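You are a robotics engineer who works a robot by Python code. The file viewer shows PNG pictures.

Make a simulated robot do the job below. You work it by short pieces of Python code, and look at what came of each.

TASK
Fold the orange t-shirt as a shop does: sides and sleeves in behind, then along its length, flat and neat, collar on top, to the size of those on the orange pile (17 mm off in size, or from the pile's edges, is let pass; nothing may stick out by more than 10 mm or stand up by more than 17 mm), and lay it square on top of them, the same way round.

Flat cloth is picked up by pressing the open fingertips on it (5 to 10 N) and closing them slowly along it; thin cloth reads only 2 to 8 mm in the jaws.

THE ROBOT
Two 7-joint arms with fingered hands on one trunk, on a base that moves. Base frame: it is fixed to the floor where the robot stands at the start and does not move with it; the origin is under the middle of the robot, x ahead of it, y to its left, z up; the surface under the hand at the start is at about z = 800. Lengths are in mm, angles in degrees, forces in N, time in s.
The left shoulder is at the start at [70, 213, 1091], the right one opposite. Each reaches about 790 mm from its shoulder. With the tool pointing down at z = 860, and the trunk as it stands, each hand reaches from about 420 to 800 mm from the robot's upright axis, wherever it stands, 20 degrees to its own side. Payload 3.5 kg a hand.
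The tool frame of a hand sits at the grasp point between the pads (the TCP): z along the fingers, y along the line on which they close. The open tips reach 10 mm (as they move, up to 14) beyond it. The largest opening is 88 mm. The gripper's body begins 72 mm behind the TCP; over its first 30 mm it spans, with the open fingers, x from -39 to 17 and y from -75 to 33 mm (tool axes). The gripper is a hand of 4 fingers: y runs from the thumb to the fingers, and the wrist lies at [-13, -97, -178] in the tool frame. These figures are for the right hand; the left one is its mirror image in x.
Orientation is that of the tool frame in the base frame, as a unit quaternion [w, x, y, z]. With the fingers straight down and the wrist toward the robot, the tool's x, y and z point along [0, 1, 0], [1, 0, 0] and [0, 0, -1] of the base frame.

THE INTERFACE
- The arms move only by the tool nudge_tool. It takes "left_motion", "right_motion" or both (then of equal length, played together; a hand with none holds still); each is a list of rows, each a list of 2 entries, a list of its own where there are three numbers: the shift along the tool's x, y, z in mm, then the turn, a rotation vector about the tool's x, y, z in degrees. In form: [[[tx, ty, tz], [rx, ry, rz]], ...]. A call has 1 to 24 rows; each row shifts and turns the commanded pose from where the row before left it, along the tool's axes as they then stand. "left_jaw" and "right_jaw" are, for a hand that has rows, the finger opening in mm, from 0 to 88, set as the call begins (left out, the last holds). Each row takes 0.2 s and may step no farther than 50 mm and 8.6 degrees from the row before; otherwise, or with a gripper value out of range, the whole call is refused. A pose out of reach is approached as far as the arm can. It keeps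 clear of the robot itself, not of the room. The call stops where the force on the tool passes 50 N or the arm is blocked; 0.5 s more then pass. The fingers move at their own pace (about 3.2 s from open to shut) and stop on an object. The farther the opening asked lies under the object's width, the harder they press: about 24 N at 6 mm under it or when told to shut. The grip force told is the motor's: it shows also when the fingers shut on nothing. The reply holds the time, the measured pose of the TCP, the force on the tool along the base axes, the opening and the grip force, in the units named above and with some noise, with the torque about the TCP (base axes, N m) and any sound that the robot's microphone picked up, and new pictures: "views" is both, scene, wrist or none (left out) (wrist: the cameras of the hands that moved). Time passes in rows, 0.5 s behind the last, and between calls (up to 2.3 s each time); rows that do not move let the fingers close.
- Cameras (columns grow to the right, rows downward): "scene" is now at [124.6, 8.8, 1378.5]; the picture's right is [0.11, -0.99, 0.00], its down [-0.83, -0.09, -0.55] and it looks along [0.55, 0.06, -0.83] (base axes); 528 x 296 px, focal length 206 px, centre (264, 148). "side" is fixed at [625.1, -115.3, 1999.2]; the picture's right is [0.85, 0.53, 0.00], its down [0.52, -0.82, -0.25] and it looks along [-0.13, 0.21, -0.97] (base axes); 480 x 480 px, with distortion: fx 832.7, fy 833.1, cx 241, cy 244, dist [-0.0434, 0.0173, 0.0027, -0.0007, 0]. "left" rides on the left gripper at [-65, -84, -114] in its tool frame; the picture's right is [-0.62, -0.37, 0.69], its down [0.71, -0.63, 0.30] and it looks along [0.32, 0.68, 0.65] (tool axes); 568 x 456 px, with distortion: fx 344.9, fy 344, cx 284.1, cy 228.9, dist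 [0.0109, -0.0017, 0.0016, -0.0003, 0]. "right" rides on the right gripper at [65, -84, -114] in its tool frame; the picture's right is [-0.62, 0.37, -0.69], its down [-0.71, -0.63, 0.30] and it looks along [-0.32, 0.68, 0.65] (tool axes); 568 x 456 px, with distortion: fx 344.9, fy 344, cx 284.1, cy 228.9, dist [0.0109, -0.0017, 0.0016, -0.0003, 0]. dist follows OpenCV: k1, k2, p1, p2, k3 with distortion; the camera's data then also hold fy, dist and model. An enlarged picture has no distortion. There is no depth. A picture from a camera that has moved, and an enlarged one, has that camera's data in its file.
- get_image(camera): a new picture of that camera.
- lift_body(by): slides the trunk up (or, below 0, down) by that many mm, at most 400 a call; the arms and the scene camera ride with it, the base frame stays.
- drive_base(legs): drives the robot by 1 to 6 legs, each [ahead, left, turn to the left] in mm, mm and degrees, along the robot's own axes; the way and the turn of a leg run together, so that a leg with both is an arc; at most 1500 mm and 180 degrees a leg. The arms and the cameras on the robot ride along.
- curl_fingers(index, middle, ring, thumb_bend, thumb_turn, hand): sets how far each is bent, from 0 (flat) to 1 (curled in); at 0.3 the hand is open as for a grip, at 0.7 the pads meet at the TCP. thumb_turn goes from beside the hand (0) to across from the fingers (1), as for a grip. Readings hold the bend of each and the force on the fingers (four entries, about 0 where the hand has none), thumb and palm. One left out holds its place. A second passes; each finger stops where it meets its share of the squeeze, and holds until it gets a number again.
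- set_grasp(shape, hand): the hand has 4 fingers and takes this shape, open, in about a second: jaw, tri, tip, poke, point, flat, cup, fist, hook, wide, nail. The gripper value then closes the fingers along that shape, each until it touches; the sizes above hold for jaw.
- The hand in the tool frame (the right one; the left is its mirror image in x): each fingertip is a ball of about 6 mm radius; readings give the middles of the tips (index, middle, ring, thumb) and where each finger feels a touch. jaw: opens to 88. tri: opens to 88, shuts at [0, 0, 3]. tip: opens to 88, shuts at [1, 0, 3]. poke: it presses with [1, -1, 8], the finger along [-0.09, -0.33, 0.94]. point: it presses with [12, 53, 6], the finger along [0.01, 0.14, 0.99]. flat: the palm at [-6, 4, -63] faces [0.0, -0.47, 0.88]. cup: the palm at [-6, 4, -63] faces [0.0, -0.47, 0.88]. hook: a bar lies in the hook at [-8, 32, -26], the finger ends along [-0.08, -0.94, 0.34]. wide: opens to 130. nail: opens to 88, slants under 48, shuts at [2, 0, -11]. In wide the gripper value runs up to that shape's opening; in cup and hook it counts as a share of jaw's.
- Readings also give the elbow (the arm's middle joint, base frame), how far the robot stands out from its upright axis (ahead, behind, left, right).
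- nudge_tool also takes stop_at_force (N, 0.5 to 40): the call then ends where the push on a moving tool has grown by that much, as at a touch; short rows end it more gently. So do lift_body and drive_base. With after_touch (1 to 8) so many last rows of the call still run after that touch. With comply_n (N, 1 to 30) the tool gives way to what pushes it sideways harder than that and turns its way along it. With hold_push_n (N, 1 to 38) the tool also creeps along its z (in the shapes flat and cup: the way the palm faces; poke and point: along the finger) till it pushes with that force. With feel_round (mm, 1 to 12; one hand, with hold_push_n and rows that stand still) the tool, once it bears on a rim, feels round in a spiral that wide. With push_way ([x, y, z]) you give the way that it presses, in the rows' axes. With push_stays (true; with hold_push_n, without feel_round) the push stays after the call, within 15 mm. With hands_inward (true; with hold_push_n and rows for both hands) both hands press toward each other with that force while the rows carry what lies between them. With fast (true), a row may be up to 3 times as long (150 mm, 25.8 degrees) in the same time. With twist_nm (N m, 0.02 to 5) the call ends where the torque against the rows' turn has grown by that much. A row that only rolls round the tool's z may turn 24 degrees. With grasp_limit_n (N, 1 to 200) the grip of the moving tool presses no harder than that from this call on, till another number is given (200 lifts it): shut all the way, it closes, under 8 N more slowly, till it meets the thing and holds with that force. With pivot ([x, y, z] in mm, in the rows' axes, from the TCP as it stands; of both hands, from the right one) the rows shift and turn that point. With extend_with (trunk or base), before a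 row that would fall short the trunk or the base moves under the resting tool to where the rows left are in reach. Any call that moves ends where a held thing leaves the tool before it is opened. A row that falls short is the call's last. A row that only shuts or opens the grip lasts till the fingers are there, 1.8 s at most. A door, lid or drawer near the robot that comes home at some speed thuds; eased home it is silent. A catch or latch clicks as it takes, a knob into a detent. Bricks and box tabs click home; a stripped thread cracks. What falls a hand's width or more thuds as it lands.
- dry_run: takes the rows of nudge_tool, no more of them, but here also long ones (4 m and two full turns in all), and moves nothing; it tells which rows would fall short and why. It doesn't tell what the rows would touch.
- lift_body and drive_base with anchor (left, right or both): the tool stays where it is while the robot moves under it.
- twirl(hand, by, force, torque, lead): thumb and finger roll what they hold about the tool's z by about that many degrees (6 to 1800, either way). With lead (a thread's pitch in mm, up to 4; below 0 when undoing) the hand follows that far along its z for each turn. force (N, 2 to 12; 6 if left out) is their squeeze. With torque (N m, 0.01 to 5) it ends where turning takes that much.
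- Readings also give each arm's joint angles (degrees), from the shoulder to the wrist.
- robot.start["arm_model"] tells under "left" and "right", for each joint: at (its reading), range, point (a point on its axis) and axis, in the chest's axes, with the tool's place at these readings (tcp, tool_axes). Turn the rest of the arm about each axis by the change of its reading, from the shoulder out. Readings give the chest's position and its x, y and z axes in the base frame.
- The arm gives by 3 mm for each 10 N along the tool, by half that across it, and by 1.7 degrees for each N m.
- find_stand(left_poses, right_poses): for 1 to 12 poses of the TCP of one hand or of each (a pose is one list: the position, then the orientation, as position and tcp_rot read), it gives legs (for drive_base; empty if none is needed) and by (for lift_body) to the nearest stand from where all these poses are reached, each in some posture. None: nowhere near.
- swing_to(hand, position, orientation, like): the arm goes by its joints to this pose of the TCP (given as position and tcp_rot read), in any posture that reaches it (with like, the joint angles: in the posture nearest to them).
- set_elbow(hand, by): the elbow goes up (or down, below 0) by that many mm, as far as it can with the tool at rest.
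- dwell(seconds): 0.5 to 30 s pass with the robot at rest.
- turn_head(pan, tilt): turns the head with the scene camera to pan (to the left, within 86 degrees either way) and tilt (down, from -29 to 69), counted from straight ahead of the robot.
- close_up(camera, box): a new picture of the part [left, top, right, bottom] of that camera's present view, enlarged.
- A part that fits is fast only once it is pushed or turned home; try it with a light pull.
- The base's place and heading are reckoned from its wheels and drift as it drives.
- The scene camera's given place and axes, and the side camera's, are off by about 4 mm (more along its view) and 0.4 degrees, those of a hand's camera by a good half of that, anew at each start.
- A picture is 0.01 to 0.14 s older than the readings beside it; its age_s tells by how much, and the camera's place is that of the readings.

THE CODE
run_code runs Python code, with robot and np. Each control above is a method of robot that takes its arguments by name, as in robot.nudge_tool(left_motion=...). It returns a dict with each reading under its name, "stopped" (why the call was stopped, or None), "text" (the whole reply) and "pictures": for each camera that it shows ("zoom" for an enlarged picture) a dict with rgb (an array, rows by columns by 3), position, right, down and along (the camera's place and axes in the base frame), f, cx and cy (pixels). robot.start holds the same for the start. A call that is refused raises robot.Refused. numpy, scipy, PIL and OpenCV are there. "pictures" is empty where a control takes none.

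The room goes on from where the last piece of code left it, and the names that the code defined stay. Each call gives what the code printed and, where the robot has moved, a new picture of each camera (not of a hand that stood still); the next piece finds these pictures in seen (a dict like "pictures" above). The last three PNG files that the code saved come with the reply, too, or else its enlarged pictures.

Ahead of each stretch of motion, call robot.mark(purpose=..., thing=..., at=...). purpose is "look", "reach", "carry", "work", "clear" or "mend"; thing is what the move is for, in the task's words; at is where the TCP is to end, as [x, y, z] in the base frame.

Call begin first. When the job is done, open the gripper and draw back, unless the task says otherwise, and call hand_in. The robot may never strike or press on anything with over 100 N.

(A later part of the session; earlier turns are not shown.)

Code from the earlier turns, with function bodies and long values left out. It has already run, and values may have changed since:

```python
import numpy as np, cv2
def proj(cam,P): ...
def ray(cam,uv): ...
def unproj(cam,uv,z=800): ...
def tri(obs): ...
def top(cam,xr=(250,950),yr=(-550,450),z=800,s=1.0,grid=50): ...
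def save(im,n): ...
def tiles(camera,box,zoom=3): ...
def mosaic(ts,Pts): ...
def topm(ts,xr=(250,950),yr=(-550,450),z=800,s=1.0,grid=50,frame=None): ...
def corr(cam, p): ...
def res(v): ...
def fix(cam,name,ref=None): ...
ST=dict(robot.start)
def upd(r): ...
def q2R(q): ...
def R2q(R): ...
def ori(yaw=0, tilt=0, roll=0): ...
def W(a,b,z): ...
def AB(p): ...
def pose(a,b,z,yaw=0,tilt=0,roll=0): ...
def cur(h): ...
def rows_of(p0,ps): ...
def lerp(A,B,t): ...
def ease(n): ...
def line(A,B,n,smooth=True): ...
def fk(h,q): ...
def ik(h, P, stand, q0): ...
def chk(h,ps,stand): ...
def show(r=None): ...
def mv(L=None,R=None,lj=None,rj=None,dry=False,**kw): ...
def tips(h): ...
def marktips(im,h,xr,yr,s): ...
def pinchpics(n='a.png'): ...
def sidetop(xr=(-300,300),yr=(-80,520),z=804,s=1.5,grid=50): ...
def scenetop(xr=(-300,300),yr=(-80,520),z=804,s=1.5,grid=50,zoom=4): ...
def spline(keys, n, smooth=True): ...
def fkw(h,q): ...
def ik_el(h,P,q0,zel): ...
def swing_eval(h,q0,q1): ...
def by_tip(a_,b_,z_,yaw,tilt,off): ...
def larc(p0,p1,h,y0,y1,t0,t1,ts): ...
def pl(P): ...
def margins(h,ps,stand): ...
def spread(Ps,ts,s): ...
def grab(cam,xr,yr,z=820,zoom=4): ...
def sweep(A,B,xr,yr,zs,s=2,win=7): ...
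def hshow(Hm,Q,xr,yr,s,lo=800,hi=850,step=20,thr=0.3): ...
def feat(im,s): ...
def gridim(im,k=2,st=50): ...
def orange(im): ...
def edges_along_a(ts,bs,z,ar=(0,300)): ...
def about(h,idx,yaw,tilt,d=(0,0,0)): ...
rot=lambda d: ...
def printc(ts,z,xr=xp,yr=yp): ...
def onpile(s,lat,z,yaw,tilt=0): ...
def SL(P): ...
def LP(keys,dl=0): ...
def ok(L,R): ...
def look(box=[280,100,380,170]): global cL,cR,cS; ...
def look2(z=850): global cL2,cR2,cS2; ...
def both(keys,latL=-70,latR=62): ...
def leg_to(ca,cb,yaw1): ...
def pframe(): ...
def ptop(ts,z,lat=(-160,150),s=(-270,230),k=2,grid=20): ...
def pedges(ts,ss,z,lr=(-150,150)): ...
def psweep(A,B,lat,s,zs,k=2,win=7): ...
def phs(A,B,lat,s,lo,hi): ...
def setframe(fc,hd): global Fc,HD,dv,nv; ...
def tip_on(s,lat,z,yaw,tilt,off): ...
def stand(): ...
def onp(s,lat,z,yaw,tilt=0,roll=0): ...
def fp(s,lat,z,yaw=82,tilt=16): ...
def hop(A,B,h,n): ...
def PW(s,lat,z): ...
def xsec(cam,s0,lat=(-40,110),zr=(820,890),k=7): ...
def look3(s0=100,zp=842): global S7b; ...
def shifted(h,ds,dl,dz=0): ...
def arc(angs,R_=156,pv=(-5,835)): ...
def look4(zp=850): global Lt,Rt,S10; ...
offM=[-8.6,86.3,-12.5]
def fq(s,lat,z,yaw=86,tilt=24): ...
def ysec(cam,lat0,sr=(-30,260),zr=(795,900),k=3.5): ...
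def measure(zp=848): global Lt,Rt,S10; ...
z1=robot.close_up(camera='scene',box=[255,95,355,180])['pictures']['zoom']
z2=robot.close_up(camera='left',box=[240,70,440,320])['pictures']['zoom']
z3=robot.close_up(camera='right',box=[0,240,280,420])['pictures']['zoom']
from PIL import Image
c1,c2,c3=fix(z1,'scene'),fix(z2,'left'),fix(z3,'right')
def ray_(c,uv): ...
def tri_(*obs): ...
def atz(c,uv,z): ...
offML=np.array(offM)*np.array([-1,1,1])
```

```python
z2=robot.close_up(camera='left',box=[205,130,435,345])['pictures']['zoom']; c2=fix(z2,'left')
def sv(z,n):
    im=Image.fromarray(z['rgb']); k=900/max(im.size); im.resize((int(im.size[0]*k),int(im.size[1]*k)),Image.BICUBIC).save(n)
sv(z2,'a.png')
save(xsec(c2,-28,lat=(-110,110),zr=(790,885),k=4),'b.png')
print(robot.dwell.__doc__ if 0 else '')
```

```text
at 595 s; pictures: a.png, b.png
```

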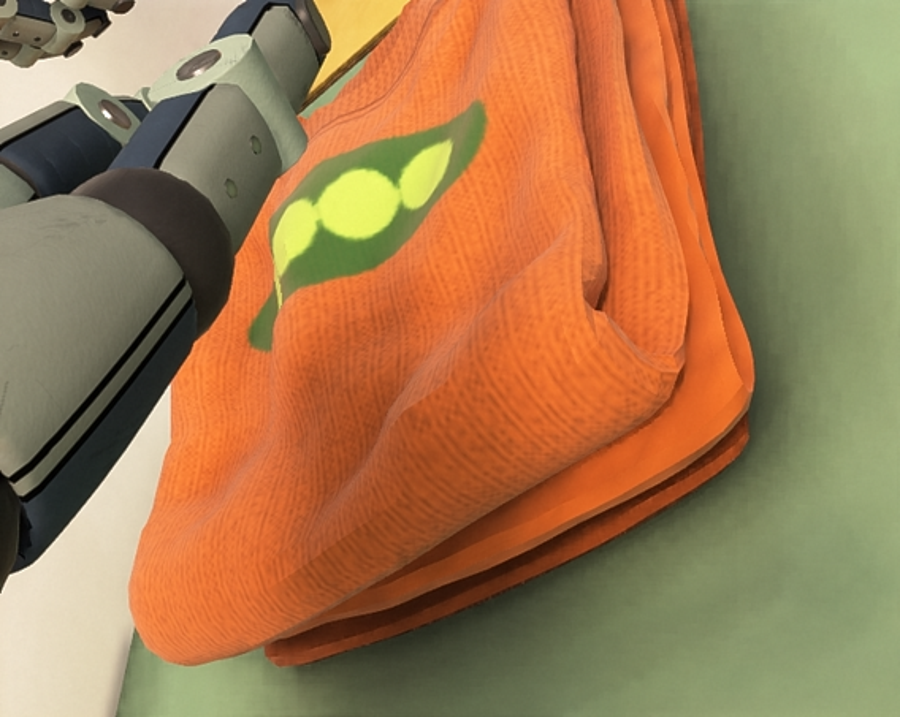

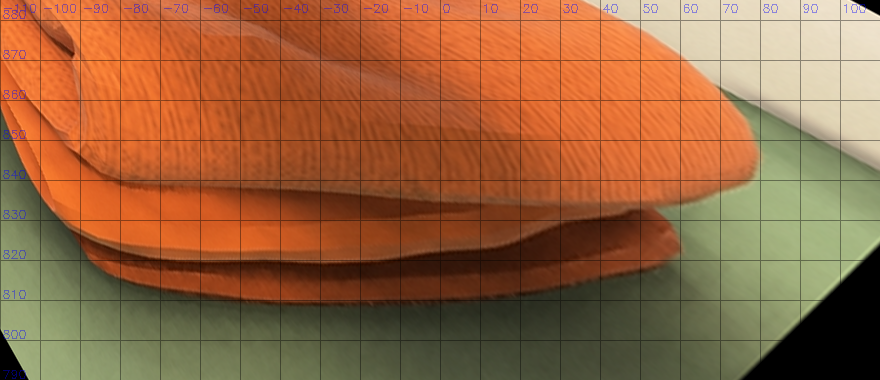

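```python
offML=np.array([8.5,84.8,-11.6])
def fl(s,lat,z,yaw=-86,tilt=12): return tip_on(s,lat,z,yaw,tilt,offML)
Lp=spline([cur('left'),fl(-52,-25,890,-78,13),fl(-62,-12,835),fl(-52,-10,821),fl(-37,-10,820)],14)
Rp=spline([cur('right'),onpile(115,10,915,30,0),onpile(78,0,872,0,0)],14)
print(ok(Lp,Rp))
r=mv(Lp,Rp,rj=88,views='wrist'); show()
print(SL(tips('left')).round(1)); print(SL(tips('right')).round(1))
```

```text
True
left abz [ 91.6  -6.7 791.1] rot [ -8.4 -10.1 -80.4] F [-0.3  0.   1.1] w 80.6 gf 0.1 ff [0.1, 0.0, 0.0, 0.1, 0.1, 0.0] q [  98.   40.   51.   85.   12.  -36. -113.]
right abz [ 131.5 -199.9  871.4] rot [-0.4  0.2  5.2] F [0.5 0.3 0. ] w 85.7 gf 0.1 ff [0.0, 0.0, 0.0, 0.0, 0.1, 0.0] q [138. -11.  20. 107.  18.   6.  16.]
t 599.3 stopped None chest [-408.  -178.4 1095.9]
[[-41.3 -27.6 827.2]
 [-33.3  -8.  825.7]
 [-43.8   8.7 828. ]
 [-76.3 -54.1 840.7]]
[[ 73.2  49.9 868.9]
 [ 89.4  48.5 868.3]
 [102.1  50.3 871.6]
 [ 79.2 -50.7 870.4]]
at 599 s; pictures: scene, right, left, side
```

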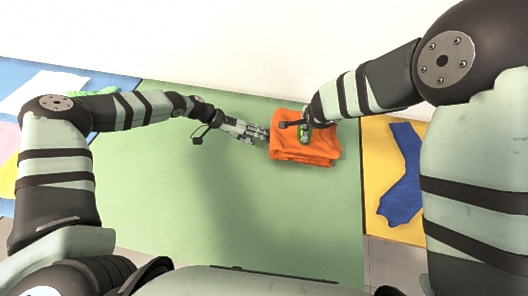

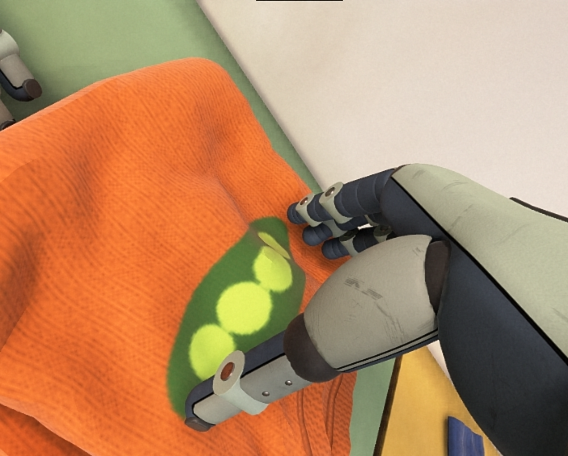

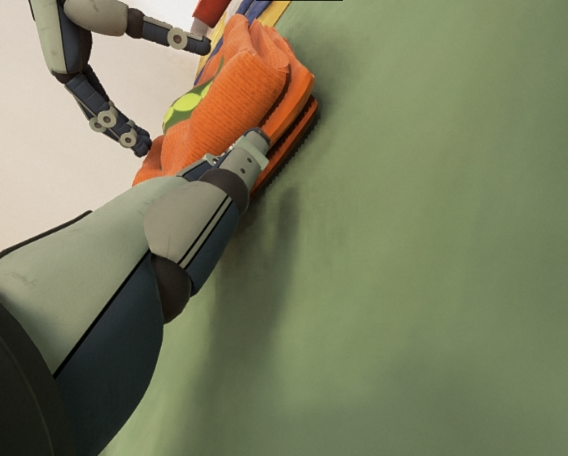

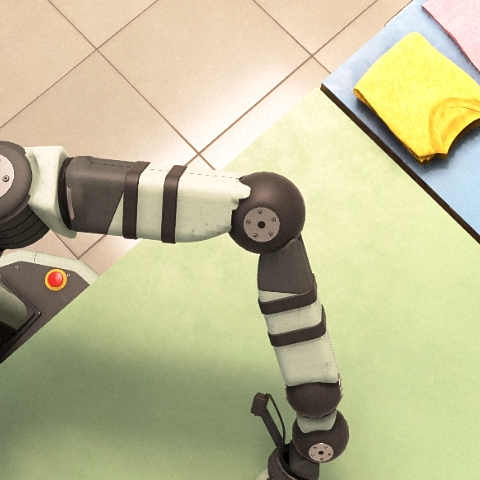

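```python
print(np.round(ST['left_fingertips'],1))
za=robot.close_up(camera='left',box=[170,40,350,220])['pictures']['zoom']; sv(za,'a.png')
zb=robot.close_up(camera='scene',box=[235,95,355,180])['pictures']['zoom']; sv(zb,'b.png')
zc=robot.close_up(camera='right',box=[0,0,200,200])['pictures']['zoom']; sv(zc,'c.png')
```

```text
[[ -9.7  80.8 -19.7]
 [  9.3  89.7 -16.2]
 [ 26.7  81.2 -20.3]
 [-33.5  47.6 -40.6]]
at 600 s; pictures: a.png, b.png, c.png
```

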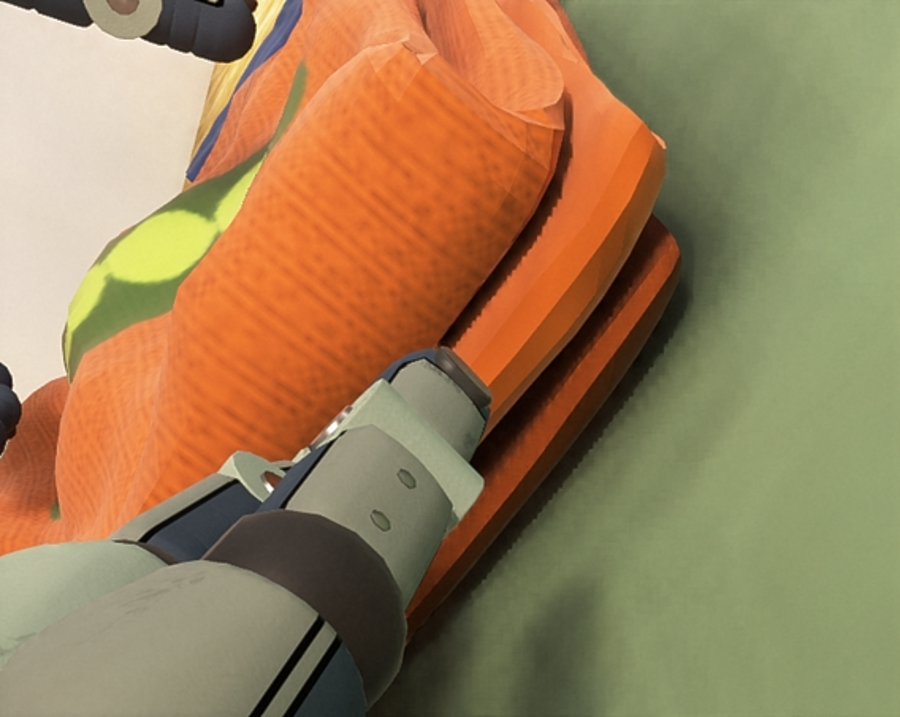

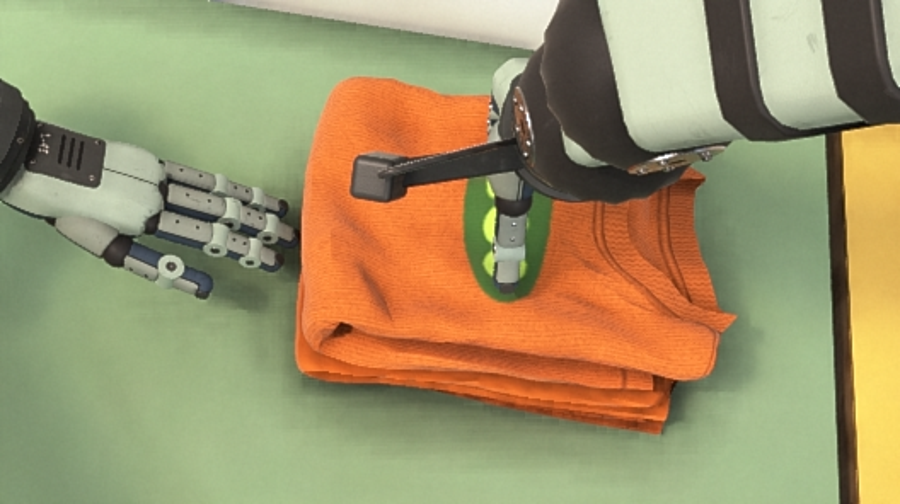

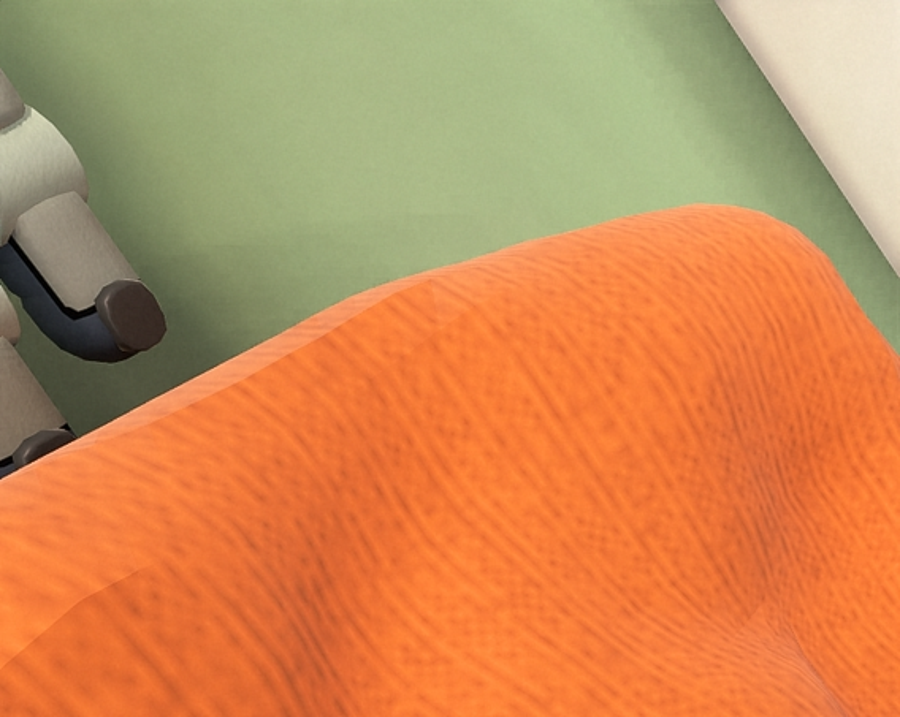

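```python
robot.mark(purpose='work',thing='orange t-shirt (roll the length fold shorter)',at=list(map(float,onpile(54,-2,845,0,0)[0])))
F0=np.array(robot.dwell(seconds=0.5)['right_contact_force']) if 0 else np.array(ST['right_contact_force'])
Lp=line(cur('left'),shifted('left',0,0,-4),5)
Rp=line(cur('right'),onpile(78,-1,848,0,0),5)
r=mv(Lp,Rp,stop_at_force=3); show()
print(SL(tips('left')).round(1)); print(SL(tips('right')).round(1))
```

```text
left abz [ 91.4  -6.6 786.9] rot [ -8.4 -10.1 -80.4] F [-0.1  0.2  0.6] w 80.6 gf 0.0 ff [0.1, 0.0, 0.0, 0.0, 0.0, 0.0] q [  98.   40.   51.   84.   12.  -36. -113.]
right abz [ 131.3 -199.   848.4] rot [ 0.  -0.2  5.1] F [ 0.  -0.1  0.4] w 85.7 gf 0.1 ff [0.1, 0.0, 0.1, 0.0, 0.0, 0.0] q [133.  -9.  22. 106.  21.  10.  15.]
t 601.1 stopped None chest [-408.2 -178.3 1095.4]
[[-41.4 -27.8 823. ]
 [-33.4  -8.2 821.5]
 [-43.8   8.5 823.8]
 [-76.4 -54.3 836.5]]
[[ 72.5  49.8 846.2]
 [ 88.7  48.4 845.5]
 [101.4  50.1 848.7]
 [ 78.2 -50.8 847.1]]
at 601 s; pictures: scene, right, left, side
```

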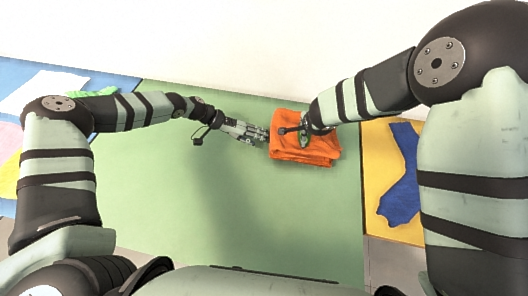

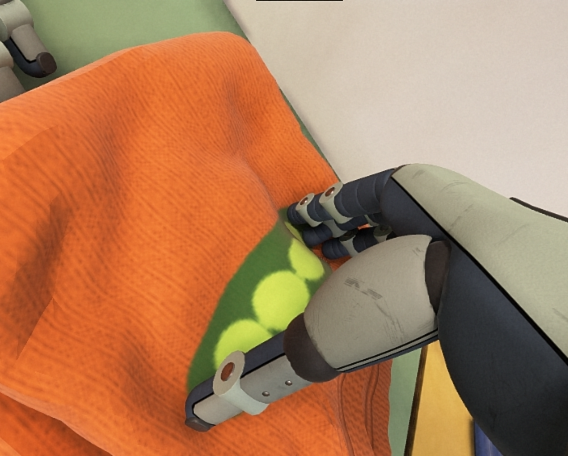

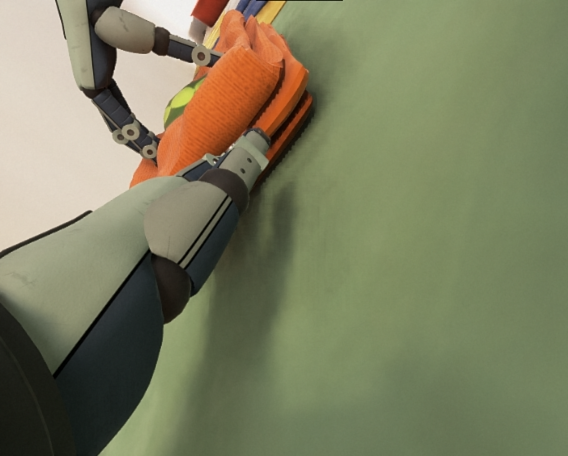

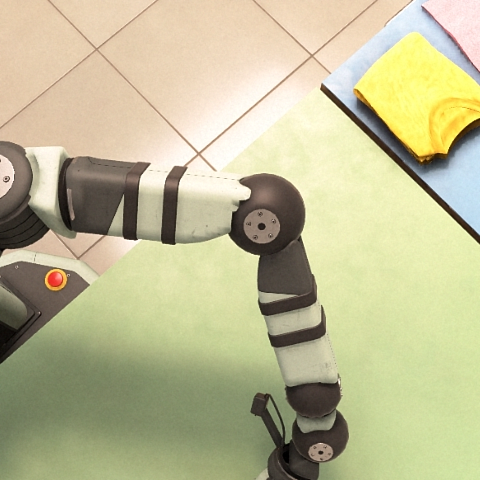

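```python
r=mv(None,line(cur('right'),onpile(78,-1,841.5,0,2.5),3)+[onpile(78,-1,841.5,0,2.5)]*2,stop_at_force=3.5); show()
print(SL(tips('right')).round(1))
S11=grab('scene',(0,300),(-375,-20),850,5); save(ptop(S11,848,lat=(-130,130),s=(-60,240),k=3),'a.png')
```

```text
left abz [ 91.4  -6.6 786.8] rot [ -8.4 -10.1 -80.4] F [-0.1  0.1  0.8] w 80.6 gf 0.0 ff [0.1, 0.0, 0.1, 0.0, 0.0, 0.0] q [  98.   40.   51.   84.   12.  -36. -113.]
right abz [ 130.4 -198.   841.9] rot [ 0.2 -2.5  5. ] F [-0.1 -0.3  2.2] w 88.0 gf 0.0 ff [0.0, 0.1, 0.0, 0.0, 0.0, 0.0] q [132. -10.  22. 108.  22.  14.  17.]
t 603.3 stopped None chest [-408.4 -178.2 1095.4]
[[ 71.5  49.  841.8]
 [ 86.9  48.6 841.6]
 [100.4  49.2 844.3]
 [ 76.3 -52.8 839.4]]
at 604 s; pictures: scene, right, side, a.png
```

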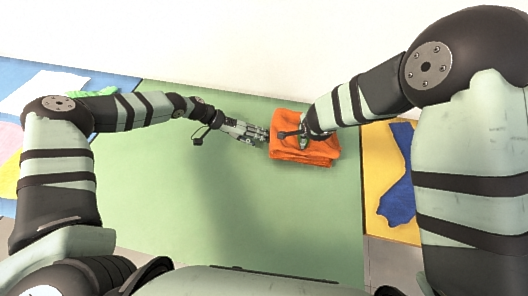

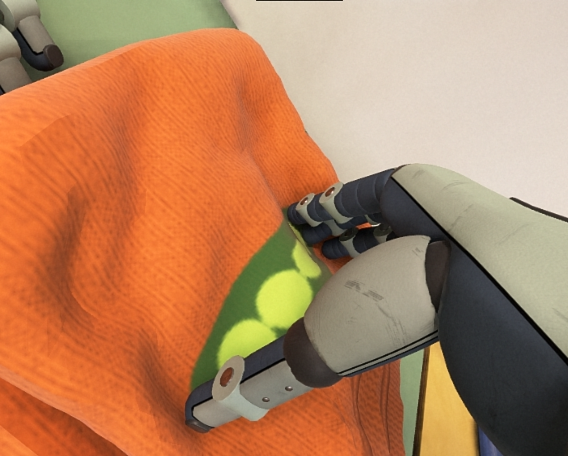

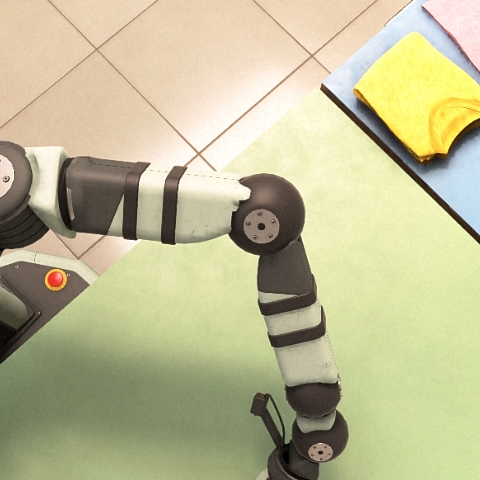

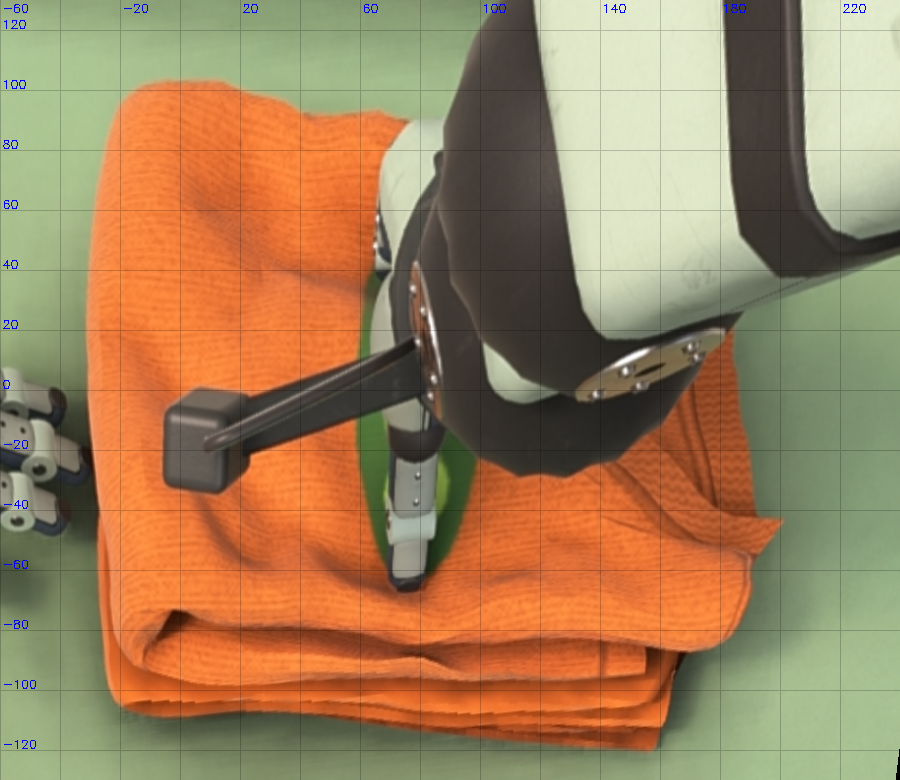

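```python
G=onpile(57,-3,841.5,-2.5,2.5)
r=mv(None,line(cur('right'),G,8)+[G]*2); show()
print(SL(tips('right')).round(1)); print(SL(tips('left')).round(1))
S11=grab('scene',(0,300),(-375,-20),850,5); save(ptop(S11,848,lat=(-130,130),s=(-60,240),k=3),'a.png')
za=robot.close_up(camera='left',box=[150,0,350,200])['pictures']['zoom']; sv(za,'b.png')
```

```text
left abz [ 91.2  -6.8 786.9] rot [ -8.4 -10.1 -80.4] F [0.  0.  1.1] w 80.6 gf 0.1 ff [0.0, 0.0, 0.0, 0.1, 0.1, 0.0] q [  97.   40.   51.   84.   12.  -36. -113.]
right abz [ 127.1 -178.3  841.3] rot [-0.1 -2.4  2.3] F [ 0.1 -1.7  2.1] w 78.4 gf 0.2 ff [0.1, 0.1, 0.0, 0.1, 0.0, 0.0] q [130. -11.  28. 105.  30.  12.  21.]
t 606.0 stopped None chest [-408.6 -178.3 1096.6]
[[ 53.3  45.9 841.1]
 [ 69.3  46.6 840.9]
 [ 82.8  46.5 843.7]
 [ 54.3 -50.9 838.4]]
[[-41.3 -28.  823. ]
 [-33.3  -8.4 821.5]
 [-43.7   8.3 823.8]
 [-76.2 -54.5 836.5]]
at 608 s; pictures: scene, right, side, a.png, b.png
```

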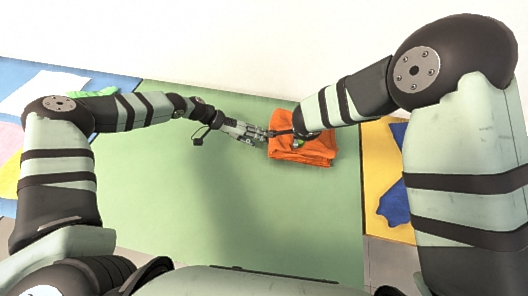

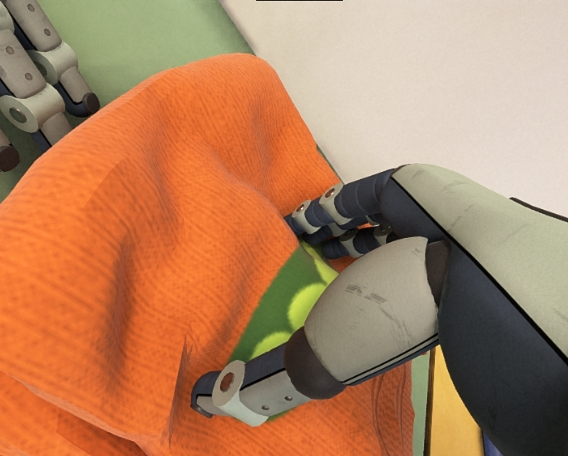

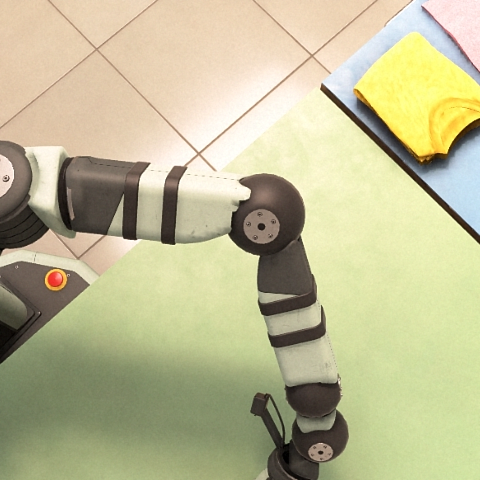

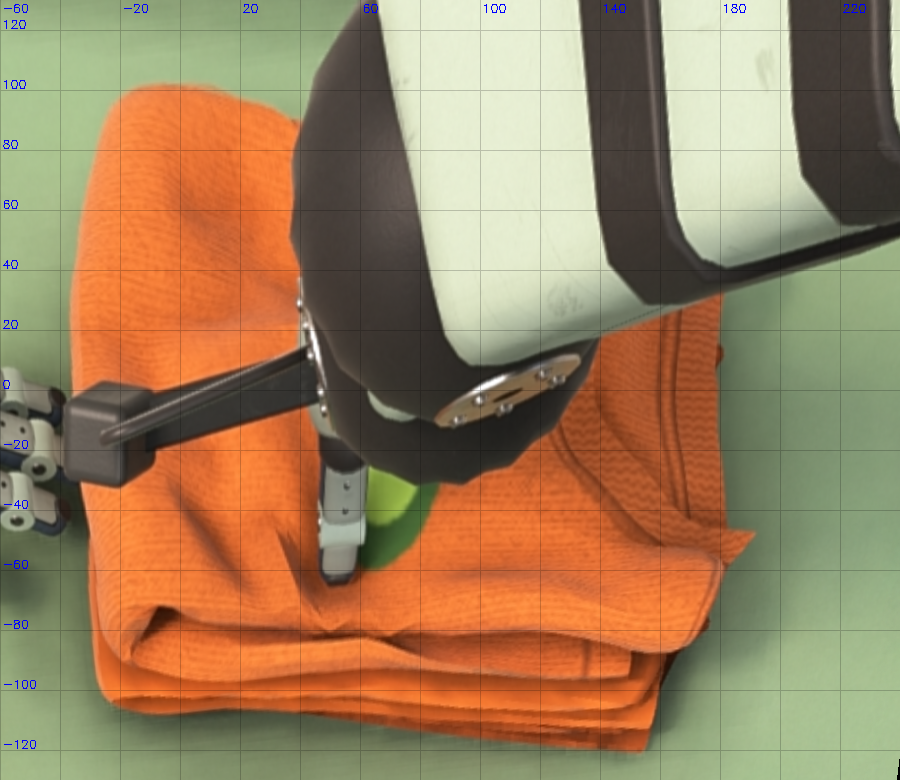

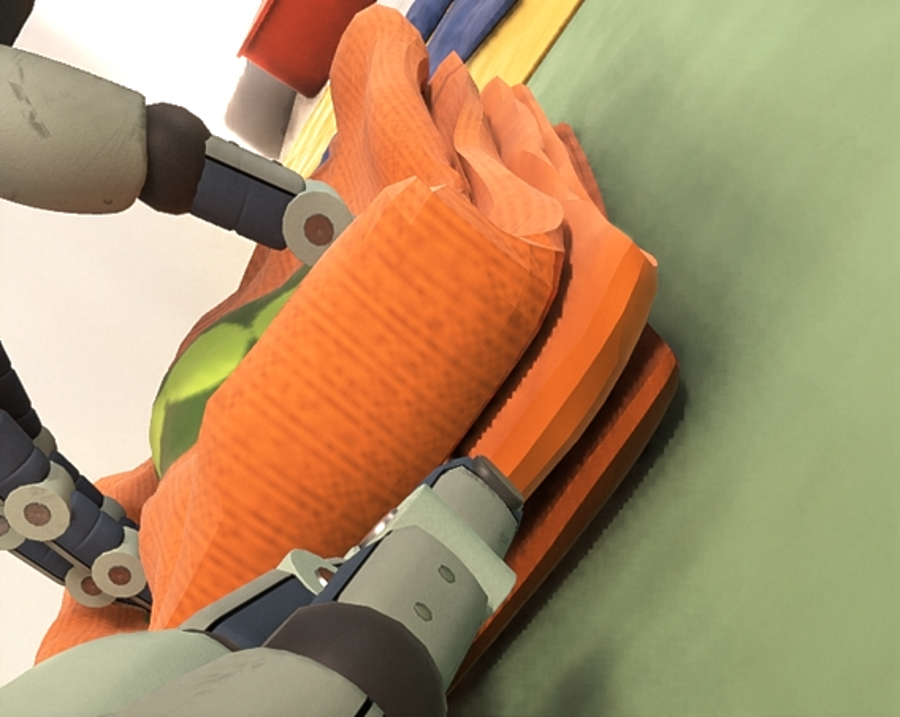

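```python
G=onpile(42,-4,840.5,-3,2.5)
Lg=shifted('left',4,0,-0.5)
r=mv(line(cur('left'),Lg,4)+[Lg]*6,line(cur('right'),G,8)+[G]*2); show()
print(SL(tips('right')).round(1)); print(SL(tips('left')).round(1))
S11=grab('scene',(0,300),(-375,-20),850,5); save(ptop(S11,848,lat=(-130,130),s=(-60,240),k=3),'a.png')
za=robot.close_up(camera='left',box=[150,0,350,200])['pictures']['zoom']; sv(za,'b.png')
```

```text
left abz [ 91.2 -10.3 786.6] rot [ -8.4 -10.1 -80.4] F [-0.3  0.   0.7] w 80.6 gf 0.0 ff [0.0, 0.0, 0.0, 0.0, 0.1, 0.0] q [  97.   40.   52.   85.   12.  -36. -112.]
right abz [ 124.5 -164.4  840.9] rot [-0.2 -2.5  2.1] F [ 0.5 -1.9  2.4] w 75.1 gf 0.0 ff [0.0, 0.0, 0.1, 0.0, 0.1, 0.0] q [128. -11.  32. 103.  35.  12.  20.]
t 612.3 stopped None chest [-408.5 -178.3 1095.2]
[[ 39.8  35.6 838.4]
 [ 55.3  45.1 840.6]
 [ 68.8  45.  843.4]
 [ 40.1 -51.2 837.2]]
[[-37.8 -28.3 822.7]
 [-29.8  -8.7 821.2]
 [-40.2   8.  823.5]
 [-72.7 -54.8 836.2]]
at 614 s; pictures: scene, right, left, side, a.png, b.png
```

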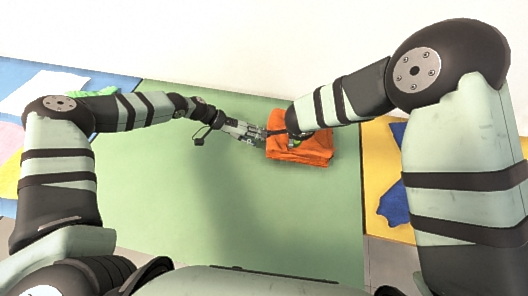

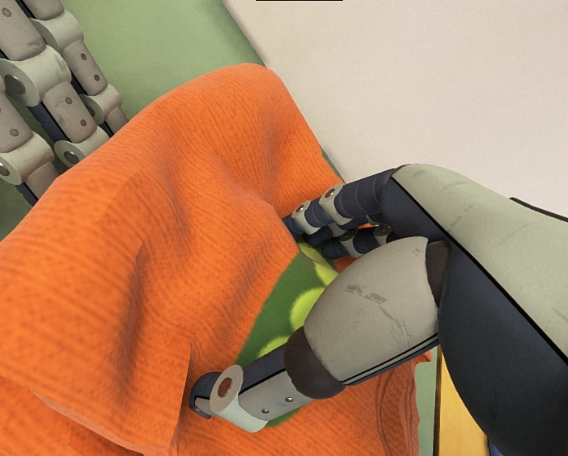

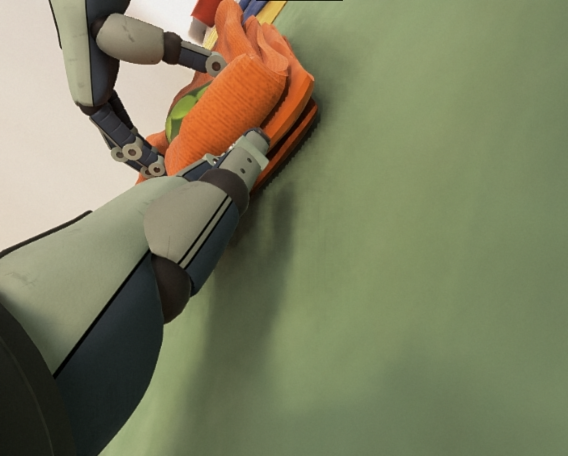

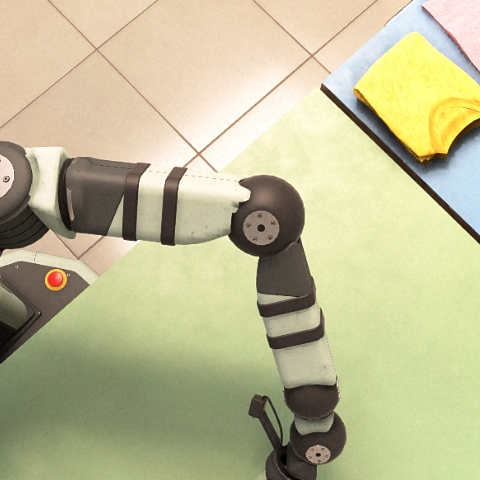

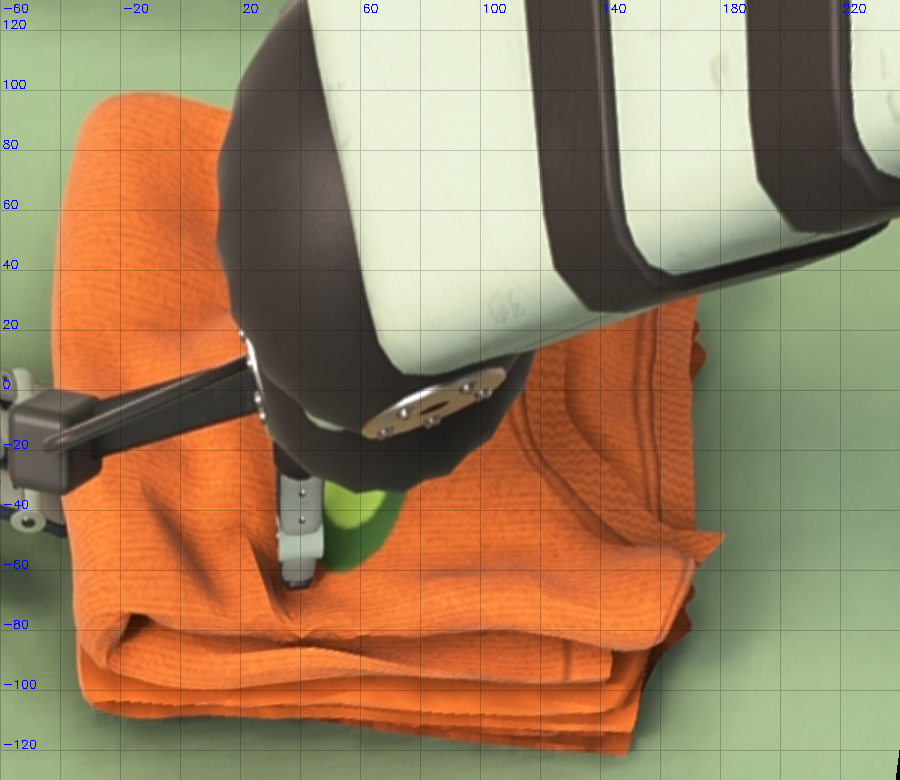

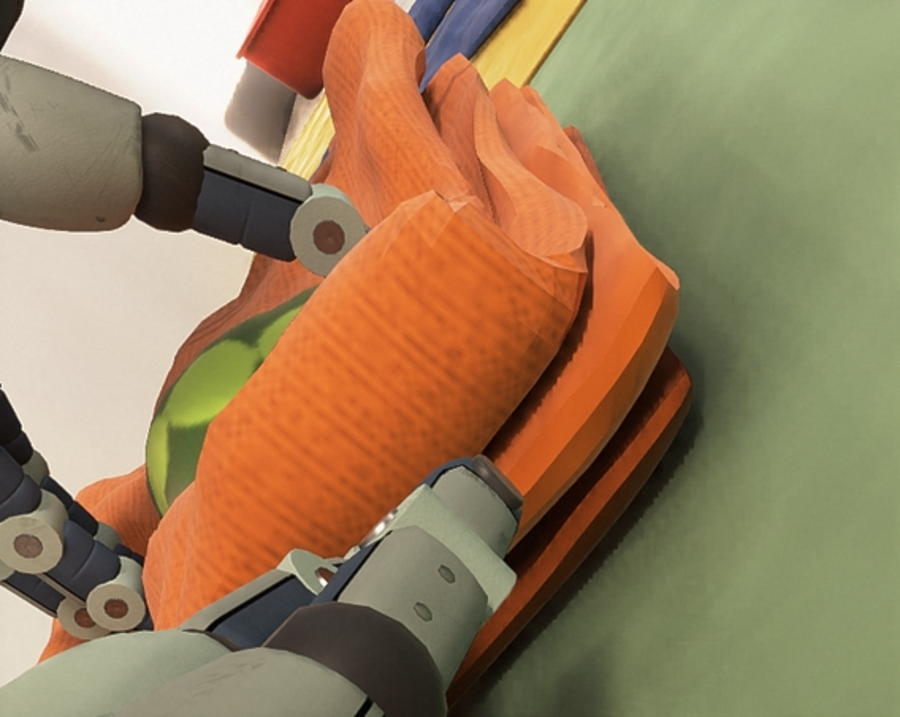

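```python
robot.mark(purpose='work',thing='orange pile (hold it down at its edge)',at=list(map(float,shifted('left',7,0,-10)[0])))
A=shifted('left',7,0,-1); B=shifted('left',7,0,-11)
r=mv(line(cur('left'),A,2,False)+line(A,B,5,False),None,stop_at_force=3.5); show()
print(SL(tips('left')).round(1))
za=robot.close_up(camera='left',box=[150,0,350,200])['pictures']['zoom']; sv(za,'b.png')
```

```text
left abz [ 91.4 -17.2 775.9] rot [ -8.6 -10.4 -80.4] F [-0.2  1.   2. ] w 80.6 gf 0.1 ff [0.0, 0.1, 0.1, 0.0, 0.0, 0.0] q [  96.   39.   52.   84.   10.  -35. -112.]
right abz [ 124.4 -164.1  840.9] rot [-0.2 -2.5  2.1] F [ 0.9 -1.7  2.2] w 74.9 gf 0.0 ff [0.0, 0.0, 0.1, 0.0, 0.1, 0.1] q [128. -11.  32. 103.  35.  12.  20.]
t 615.9 stopped None chest [-408.6 -178.2 1095.2]
[[-31.2 -28.6 814.1]
 [-23.3  -8.6 812.8]
 [-33.6   7.6 813.2]
 [-66.1 -55.3 825.7]]
at 616 s; pictures: scene, left, side, b.png
```

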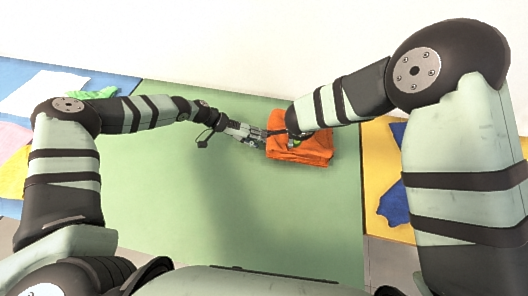

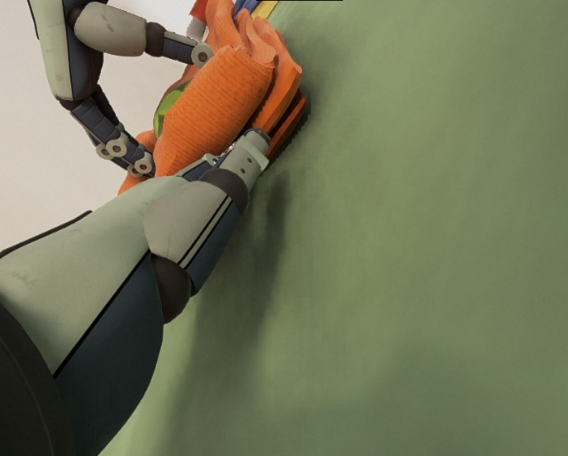

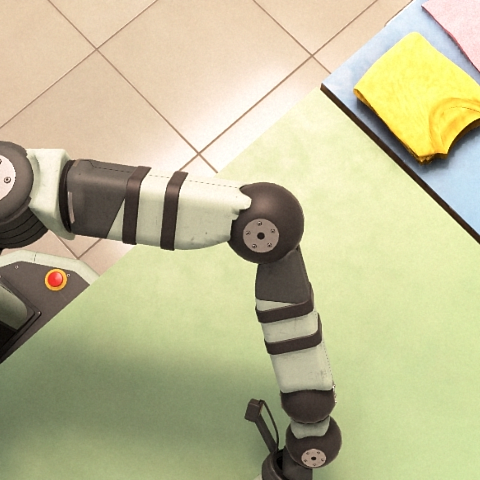

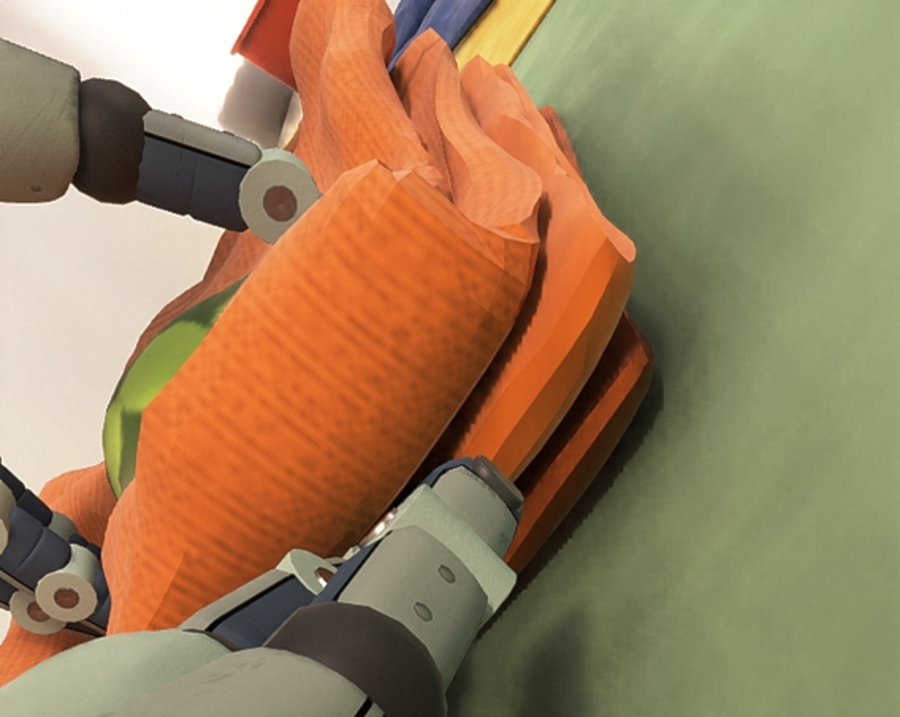

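```python
robot.mark(purpose='work',thing='orange t-shirt (roll the length fold shorter)',at=list(map(float,onpile(28,-4,840.5,-3,2.5)[0])))
G=onpile(28,-4,840.5,-3,2.5)
Lg=shifted('left',0,0,-3.5)
r=mv(line(cur('left'),Lg,2)+[Lg]*9,[cur('right')]+line(cur('right'),G,8)+[G]*2); show()
print(SL(tips('right')).round(1)); print(SL(tips('left')).round(1))
S11=grab('scene',(0,300),(-375,-20),850,5); save(ptop(S11,848,lat=(-130,130),s=(-60,240),k=3),'a.png')
za=robot.close_up(camera='left',box=[150,0,350,200])['pictures']['zoom']; sv(za,'b.png')
```

```text
left abz [ 91.7 -17.9 773.1] rot [ -8.8 -10.6 -80.4] F [-0.7  1.5  3.4] w 80.6 gf 0.0 ff [0.1, 0.0, 0.0, 0.0, 0.0, 0.0] q [  95.   39.   52.   83.   10.  -35. -113.]
right abz [ 123.4 -148.8  840.4] rot [ 0.2 -2.5  2.1] F [ 0.5 -2.4  2.8] w 73.3 gf 0.1 ff [0.1, 0.0, 0.0, 0.1, 0.1, 0.0] q [127. -11.  34. 101.  37.  11.  20.]
t 619.0 stopped None chest [-408.8 -178.2 1095.4]
[[ 26.   37.7 838. ]
 [ 38.9  45.9 839.8]
 [ 53.2  45.3 842.7]
 [ 24.  -50.9 838.2]]
[[-30.6 -28.3 811.6]
 [-22.9  -8.8 808.8]
 [-32.9   7.8 810.7]
 [-65.6 -55.1 823. ]]
at 620 s; pictures: scene, right, left, side, a.png, b.png
```

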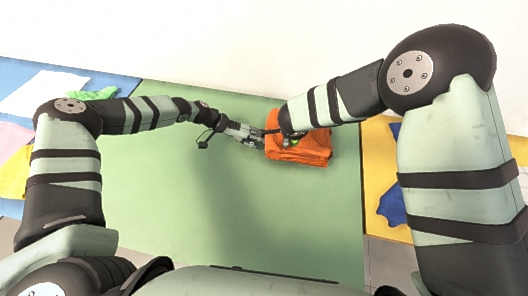

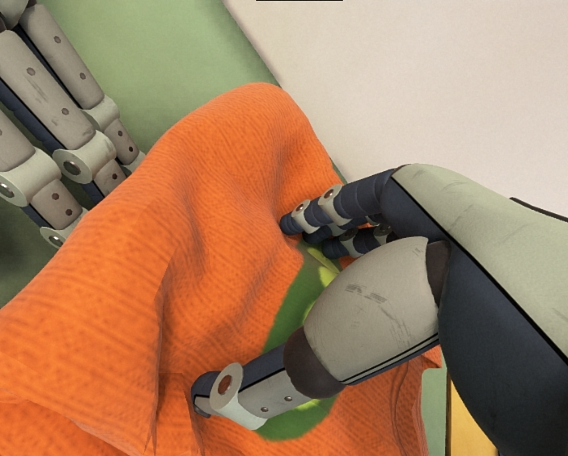

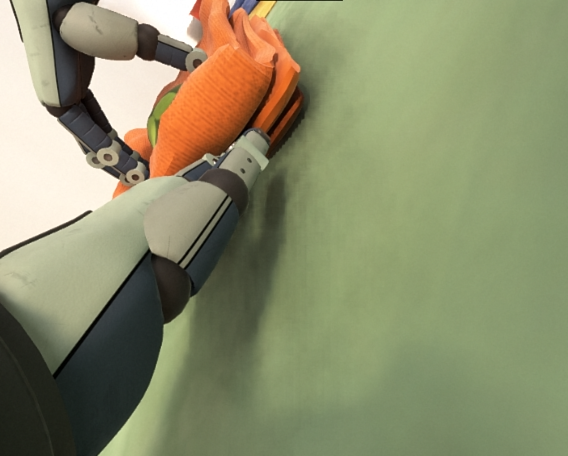

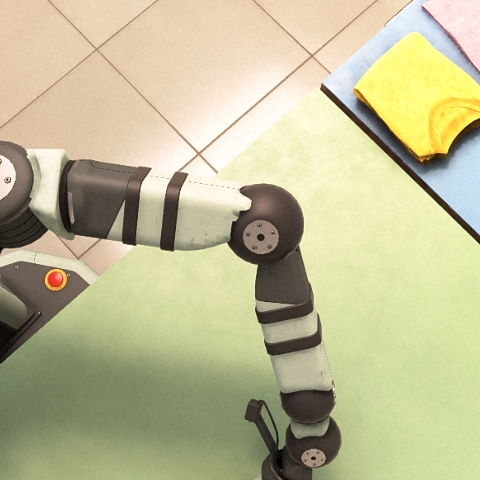

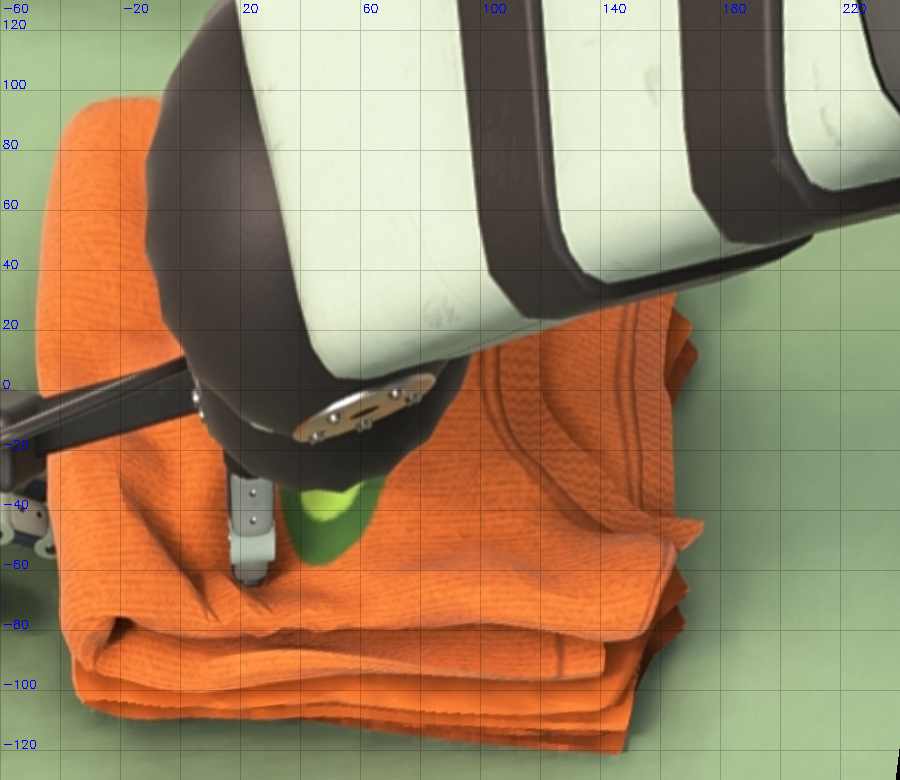

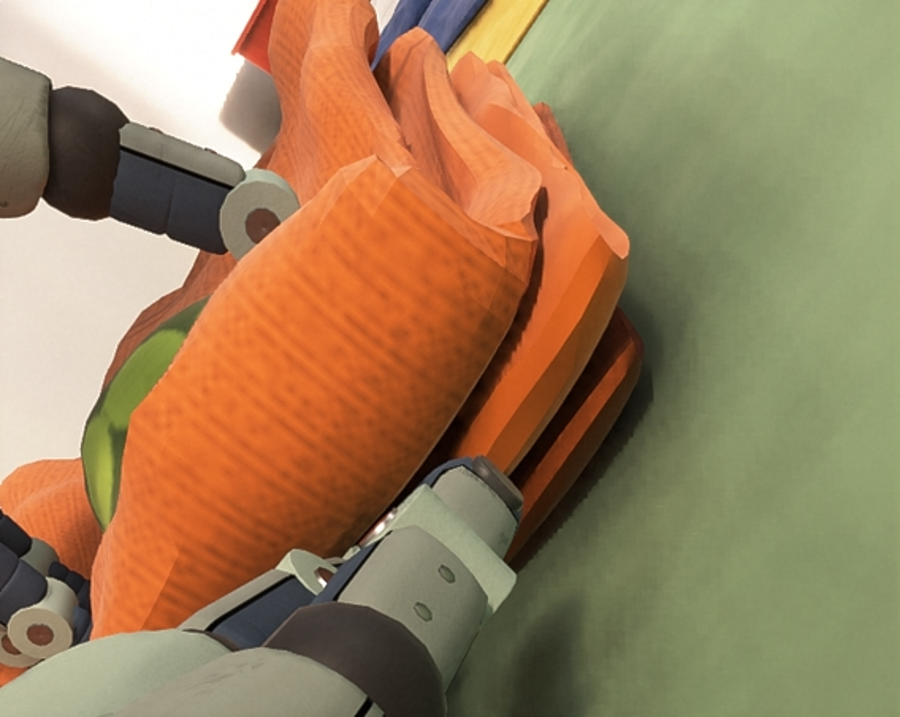

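```python
offML=np.array([9.3,89.7,-16.2])
Rg=onpile(150,25,940,85,0); Lg=onpile(-105,-80,900,-70,14)
Rp=spline([cur('right'),shifted('right',0,0,22),onpile(55,0,905,15,1),Rg],16)
Lp=[cur('left')]*2+spline([cur('left'),shifted('left',-3,0,6),shifted('left',-28,0,8),shifted('left',-38,-8,40),Lg],14)
print(ok(Lp,Rp))
robot.mark(purpose='clear',thing='orange t-shirt',at=list(map(float,Rg[0])))
r=mv(Lp,Rp); show()
S10=grab('scene',(0,300),(-375,-20),850,5)
Rt=[fix(t,'right') for t in tiles('right',[0,0,400,456],2)]
save(ptop(S10,848,lat=(-130,130),s=(-70,230),k=3),'a.png')
save(phs(S10,Rt,(-110,110),(-60,210),825,880),'b.png')
z2=robot.close_up(camera='left',box=[205,90,455,345])['pictures']['zoom']; c2=fix(z2,'left'); sv(z2,'c.png')
```

```text
True
left abz [ 36.7 -24.7 899.2] rot [ -7.5 -11.8 -65.1] F [-0.2  0.1  0.8] w 80.6 gf 0.1 ff [0.0, 0.0, 0.0, 0.1, 0.0, 0.0] q [115.  57.  56. 116.  22. -15. -94.]
right abz [ 163.1 -267.3  938. ] rot [ 0.2 -0.2 90. ] F [ 0.3  0.2 -0.2] w 82.6 gf 0.0 ff [0.0, 0.0, 0.1, 0.0, 0.0, 0.0] q [127.  20.  18.  76. -19. -51. -75.]
t 627.1 stopped None chest [-408.2 -178.8 1095.6]
at 627 s; pictures: scene, right, left, side, a.png, b.png, c.png
```

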